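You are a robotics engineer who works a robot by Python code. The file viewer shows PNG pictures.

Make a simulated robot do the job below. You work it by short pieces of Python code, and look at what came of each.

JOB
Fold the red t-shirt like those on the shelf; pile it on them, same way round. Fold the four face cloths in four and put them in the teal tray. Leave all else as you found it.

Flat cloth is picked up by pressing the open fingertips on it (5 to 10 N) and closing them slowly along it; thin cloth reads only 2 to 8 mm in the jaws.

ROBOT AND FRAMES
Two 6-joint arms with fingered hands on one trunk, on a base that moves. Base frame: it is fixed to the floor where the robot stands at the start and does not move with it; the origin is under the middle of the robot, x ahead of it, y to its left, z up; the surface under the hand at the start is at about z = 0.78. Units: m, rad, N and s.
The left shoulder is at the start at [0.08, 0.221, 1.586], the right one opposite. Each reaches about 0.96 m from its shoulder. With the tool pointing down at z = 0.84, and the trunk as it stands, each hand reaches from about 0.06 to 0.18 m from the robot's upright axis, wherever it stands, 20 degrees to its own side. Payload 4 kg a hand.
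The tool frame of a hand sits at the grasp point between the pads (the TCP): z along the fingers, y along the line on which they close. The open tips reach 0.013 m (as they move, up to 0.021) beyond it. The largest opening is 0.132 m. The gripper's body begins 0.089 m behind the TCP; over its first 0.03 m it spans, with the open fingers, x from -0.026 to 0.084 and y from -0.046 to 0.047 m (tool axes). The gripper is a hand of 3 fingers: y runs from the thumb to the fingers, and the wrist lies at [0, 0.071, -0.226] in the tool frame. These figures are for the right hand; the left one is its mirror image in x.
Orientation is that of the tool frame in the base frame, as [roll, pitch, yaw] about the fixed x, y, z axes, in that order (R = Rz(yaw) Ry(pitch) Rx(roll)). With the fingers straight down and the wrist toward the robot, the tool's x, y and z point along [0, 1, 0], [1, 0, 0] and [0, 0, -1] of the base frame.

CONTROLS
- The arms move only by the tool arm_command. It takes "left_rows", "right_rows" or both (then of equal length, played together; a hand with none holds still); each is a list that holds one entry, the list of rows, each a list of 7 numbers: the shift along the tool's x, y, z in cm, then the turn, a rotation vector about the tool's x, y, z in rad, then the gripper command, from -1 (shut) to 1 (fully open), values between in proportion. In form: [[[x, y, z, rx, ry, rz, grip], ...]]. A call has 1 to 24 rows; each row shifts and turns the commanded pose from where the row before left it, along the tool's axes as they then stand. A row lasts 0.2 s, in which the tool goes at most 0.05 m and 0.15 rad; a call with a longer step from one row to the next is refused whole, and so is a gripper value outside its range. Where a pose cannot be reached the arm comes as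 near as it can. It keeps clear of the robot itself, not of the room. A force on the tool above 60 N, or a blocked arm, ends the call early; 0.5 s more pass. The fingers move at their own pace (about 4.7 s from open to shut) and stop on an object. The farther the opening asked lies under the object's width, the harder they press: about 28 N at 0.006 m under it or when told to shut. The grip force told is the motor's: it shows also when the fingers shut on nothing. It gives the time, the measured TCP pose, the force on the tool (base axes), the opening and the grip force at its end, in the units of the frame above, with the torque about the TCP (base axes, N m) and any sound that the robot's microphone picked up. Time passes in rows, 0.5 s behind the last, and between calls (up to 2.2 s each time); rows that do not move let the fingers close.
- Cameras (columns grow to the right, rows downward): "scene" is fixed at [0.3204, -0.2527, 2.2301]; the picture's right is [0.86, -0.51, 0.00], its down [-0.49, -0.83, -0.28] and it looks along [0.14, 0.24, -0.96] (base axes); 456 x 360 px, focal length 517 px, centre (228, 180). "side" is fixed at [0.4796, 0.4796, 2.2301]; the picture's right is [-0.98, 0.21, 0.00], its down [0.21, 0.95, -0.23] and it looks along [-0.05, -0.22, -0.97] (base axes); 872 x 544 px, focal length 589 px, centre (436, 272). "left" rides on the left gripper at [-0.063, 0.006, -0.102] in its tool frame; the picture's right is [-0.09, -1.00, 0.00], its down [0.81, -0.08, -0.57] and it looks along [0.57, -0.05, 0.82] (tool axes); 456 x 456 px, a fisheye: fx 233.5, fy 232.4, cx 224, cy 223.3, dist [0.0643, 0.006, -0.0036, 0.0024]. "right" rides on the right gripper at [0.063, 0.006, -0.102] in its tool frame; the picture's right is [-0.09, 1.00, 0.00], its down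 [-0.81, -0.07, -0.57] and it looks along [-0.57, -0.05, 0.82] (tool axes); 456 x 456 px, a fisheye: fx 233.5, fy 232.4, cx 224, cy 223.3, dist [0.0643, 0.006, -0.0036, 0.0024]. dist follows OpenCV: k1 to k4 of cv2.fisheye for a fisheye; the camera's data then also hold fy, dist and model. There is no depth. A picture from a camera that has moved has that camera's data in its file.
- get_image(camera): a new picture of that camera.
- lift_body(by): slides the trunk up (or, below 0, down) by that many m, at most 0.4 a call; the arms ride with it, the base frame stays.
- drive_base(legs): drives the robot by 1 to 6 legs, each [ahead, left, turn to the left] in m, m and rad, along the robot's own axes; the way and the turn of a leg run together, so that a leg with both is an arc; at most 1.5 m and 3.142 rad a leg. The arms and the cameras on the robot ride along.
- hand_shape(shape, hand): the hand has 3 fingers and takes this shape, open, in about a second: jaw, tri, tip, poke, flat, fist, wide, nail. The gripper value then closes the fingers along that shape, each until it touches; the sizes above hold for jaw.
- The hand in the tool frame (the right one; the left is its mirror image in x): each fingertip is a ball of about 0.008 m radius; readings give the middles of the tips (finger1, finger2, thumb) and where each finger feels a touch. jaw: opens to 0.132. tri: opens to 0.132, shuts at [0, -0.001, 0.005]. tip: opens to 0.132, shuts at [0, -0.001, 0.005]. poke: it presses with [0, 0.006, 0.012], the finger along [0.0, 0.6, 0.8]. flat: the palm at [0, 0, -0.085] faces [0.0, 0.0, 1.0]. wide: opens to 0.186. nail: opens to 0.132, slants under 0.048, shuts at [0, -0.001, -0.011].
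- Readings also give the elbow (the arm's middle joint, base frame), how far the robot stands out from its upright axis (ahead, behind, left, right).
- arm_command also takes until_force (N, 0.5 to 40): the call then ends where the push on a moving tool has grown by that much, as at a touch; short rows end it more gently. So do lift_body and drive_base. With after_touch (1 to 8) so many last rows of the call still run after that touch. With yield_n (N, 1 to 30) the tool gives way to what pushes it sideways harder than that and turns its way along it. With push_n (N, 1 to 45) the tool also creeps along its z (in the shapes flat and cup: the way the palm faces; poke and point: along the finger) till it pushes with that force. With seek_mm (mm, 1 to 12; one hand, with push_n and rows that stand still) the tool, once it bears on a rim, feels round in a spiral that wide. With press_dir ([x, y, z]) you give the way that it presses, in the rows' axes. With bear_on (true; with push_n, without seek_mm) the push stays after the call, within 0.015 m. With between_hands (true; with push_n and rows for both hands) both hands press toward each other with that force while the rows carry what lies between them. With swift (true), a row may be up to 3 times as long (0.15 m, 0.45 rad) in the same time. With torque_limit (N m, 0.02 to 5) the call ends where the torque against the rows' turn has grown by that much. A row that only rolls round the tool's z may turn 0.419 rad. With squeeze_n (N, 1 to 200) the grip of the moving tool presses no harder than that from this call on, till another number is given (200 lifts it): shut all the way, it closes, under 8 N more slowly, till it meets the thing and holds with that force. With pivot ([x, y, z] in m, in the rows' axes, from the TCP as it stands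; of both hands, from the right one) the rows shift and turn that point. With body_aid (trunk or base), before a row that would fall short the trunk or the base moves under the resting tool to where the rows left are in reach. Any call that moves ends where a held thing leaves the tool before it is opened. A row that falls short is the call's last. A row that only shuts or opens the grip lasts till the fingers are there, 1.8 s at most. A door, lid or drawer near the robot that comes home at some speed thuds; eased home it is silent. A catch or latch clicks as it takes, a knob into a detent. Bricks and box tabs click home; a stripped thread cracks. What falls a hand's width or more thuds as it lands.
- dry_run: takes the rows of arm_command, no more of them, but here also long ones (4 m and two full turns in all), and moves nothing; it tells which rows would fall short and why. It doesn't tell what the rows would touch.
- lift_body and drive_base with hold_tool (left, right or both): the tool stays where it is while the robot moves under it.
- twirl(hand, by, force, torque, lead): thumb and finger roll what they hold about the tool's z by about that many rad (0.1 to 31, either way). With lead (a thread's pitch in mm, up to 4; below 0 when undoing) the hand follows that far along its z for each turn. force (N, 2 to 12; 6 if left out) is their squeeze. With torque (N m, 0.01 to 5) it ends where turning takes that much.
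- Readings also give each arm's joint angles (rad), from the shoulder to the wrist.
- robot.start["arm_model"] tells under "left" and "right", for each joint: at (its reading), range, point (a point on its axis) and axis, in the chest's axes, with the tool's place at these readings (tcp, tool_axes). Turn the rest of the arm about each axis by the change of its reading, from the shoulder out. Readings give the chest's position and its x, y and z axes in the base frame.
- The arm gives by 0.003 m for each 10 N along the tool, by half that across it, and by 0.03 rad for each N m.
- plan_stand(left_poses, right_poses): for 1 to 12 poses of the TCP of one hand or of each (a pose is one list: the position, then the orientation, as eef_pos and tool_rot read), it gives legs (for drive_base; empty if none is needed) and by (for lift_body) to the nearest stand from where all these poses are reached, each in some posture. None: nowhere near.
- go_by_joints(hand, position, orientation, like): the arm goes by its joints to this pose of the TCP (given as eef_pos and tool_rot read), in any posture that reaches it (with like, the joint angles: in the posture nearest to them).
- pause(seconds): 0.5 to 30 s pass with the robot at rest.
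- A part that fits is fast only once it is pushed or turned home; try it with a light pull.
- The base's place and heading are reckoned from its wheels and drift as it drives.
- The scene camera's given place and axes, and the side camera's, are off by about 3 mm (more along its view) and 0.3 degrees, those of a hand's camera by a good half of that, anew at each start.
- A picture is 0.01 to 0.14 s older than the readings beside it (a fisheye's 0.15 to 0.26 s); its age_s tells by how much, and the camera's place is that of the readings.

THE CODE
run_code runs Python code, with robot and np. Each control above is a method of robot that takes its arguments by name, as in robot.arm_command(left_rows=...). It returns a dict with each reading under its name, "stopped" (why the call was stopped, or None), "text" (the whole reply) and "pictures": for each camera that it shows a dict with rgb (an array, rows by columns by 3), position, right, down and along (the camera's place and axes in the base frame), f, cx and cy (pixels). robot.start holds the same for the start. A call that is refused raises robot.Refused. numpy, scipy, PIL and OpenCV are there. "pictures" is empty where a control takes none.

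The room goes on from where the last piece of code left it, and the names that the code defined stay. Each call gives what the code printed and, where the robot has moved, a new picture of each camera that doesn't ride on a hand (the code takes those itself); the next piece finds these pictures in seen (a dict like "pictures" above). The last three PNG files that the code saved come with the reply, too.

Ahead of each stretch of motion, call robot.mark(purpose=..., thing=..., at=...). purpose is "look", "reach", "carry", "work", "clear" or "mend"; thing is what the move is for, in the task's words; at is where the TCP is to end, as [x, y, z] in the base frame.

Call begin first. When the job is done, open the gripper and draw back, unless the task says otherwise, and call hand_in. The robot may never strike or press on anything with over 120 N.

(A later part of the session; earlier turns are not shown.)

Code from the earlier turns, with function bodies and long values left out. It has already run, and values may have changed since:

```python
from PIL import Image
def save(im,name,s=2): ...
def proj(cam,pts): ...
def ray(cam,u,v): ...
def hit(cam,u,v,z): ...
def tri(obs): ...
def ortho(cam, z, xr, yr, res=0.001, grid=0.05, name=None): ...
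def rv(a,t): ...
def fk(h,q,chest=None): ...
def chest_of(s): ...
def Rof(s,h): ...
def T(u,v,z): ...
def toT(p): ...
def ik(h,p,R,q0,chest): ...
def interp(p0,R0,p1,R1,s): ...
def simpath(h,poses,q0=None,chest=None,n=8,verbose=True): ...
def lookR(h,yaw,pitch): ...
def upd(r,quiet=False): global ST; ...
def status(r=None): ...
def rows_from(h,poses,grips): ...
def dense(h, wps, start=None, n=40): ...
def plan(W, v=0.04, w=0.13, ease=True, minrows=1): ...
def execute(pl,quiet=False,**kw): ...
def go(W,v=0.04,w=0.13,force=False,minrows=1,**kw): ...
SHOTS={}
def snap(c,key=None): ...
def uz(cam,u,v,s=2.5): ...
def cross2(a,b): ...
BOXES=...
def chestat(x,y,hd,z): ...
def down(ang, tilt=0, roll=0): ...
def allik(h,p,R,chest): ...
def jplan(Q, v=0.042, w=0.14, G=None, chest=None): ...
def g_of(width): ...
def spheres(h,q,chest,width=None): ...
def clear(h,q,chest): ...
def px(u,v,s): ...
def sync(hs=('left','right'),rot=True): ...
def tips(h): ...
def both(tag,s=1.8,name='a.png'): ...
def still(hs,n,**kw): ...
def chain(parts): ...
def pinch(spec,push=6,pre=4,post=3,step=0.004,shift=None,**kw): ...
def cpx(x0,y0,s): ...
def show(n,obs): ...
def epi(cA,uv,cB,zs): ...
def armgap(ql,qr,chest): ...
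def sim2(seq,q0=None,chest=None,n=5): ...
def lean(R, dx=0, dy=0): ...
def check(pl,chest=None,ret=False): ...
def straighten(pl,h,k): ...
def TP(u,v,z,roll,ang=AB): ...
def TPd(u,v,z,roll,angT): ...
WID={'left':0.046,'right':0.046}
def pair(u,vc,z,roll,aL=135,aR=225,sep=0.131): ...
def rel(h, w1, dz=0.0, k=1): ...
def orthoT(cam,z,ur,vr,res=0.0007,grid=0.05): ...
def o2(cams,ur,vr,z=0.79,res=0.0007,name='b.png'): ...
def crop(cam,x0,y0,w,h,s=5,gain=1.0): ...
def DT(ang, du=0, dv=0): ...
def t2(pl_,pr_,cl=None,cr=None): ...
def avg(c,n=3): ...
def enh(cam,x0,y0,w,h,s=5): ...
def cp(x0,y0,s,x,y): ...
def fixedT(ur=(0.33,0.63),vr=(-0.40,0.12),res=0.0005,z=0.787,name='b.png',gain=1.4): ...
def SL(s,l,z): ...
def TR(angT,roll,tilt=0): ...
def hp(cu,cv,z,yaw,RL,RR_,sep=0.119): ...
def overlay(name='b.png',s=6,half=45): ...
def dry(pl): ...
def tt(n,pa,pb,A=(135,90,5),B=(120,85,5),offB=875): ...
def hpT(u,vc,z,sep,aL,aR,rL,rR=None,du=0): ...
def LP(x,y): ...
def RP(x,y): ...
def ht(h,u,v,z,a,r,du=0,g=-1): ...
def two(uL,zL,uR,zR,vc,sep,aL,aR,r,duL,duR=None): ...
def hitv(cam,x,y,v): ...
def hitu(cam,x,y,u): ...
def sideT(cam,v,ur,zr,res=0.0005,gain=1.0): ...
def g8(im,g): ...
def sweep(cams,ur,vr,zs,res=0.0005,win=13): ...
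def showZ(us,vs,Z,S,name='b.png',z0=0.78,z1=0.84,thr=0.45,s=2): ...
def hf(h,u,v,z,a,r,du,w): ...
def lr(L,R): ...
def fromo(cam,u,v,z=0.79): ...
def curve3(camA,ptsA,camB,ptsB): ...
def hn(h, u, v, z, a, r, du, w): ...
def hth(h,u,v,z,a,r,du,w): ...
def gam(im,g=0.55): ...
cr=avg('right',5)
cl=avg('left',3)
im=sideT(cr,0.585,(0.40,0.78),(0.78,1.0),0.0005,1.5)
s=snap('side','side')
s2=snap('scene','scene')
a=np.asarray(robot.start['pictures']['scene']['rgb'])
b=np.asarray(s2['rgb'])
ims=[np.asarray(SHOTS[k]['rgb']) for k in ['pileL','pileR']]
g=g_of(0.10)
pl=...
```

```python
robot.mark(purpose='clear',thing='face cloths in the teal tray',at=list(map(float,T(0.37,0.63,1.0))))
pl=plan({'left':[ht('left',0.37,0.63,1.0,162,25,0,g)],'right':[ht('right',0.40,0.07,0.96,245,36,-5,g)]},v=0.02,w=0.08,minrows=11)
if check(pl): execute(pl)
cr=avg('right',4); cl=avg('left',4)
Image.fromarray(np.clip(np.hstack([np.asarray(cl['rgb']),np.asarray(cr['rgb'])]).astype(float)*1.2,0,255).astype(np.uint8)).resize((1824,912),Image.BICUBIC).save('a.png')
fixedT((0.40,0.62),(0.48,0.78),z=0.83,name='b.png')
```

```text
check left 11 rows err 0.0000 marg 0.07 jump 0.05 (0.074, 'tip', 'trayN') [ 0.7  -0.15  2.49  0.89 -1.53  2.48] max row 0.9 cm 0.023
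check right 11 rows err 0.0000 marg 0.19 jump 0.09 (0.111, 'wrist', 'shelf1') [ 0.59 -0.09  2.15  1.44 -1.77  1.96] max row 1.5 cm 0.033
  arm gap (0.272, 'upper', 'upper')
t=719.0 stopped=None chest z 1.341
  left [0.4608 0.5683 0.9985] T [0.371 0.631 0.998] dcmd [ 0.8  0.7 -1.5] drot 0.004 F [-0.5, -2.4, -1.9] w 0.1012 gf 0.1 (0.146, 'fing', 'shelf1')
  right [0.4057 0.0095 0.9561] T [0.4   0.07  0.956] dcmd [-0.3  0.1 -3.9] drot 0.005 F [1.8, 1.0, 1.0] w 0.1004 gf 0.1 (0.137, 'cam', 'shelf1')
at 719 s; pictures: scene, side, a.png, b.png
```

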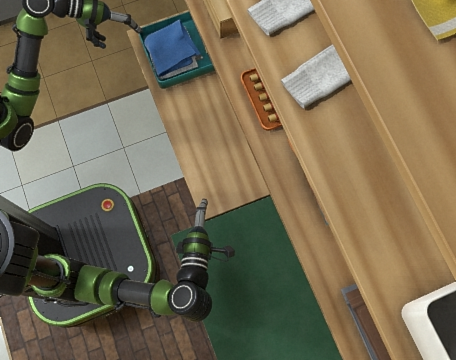

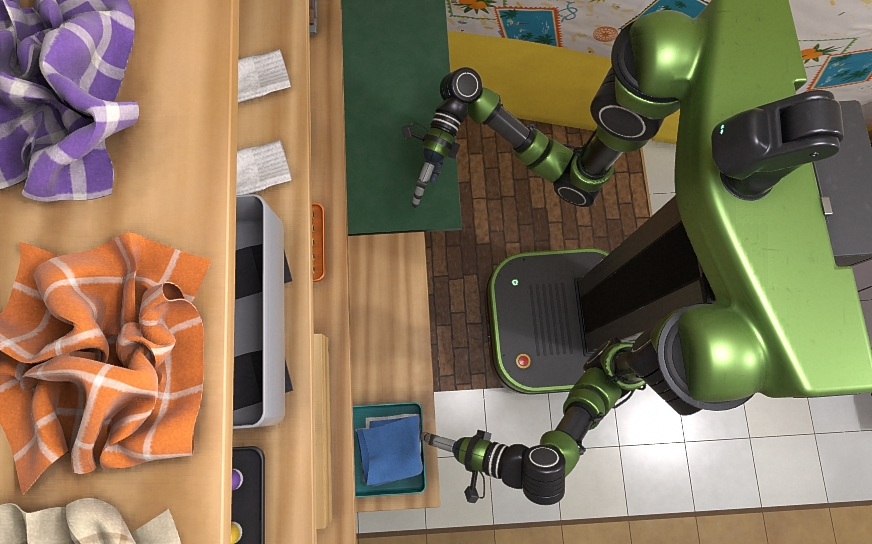

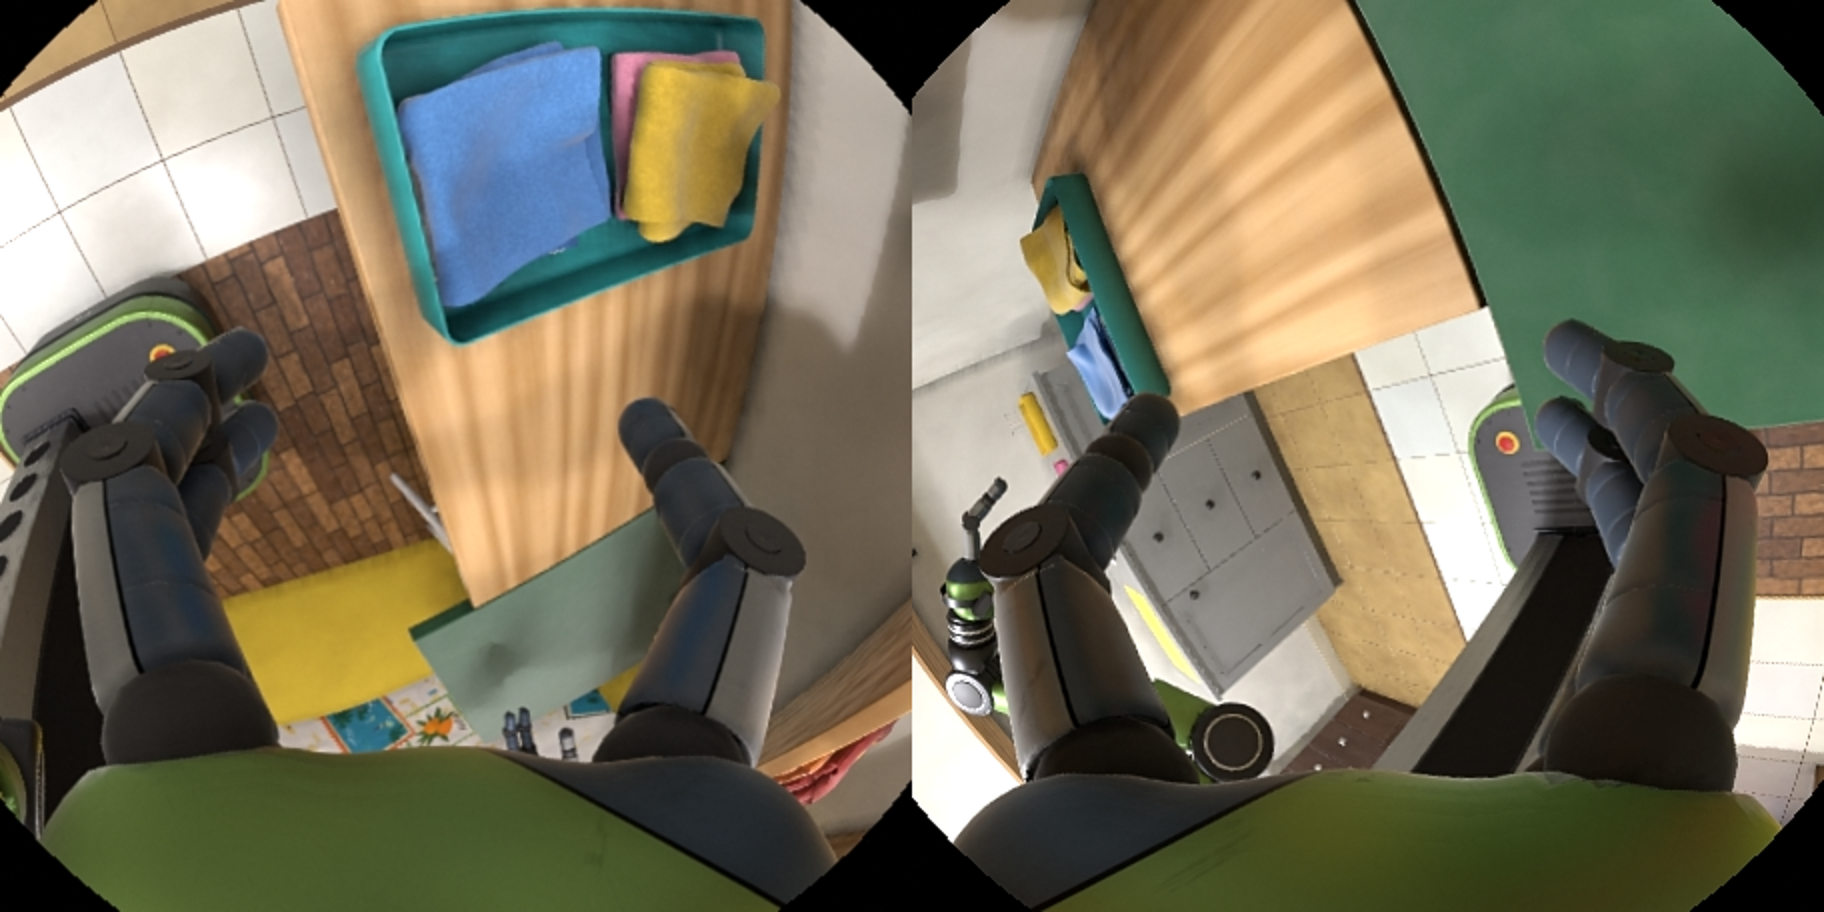

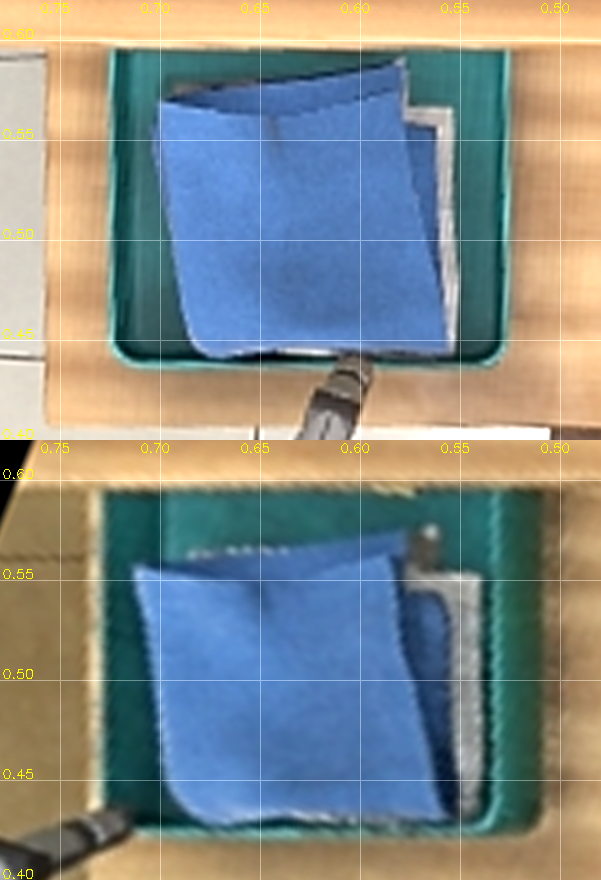

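Request:
hand_in()

```text
Handed in.
```

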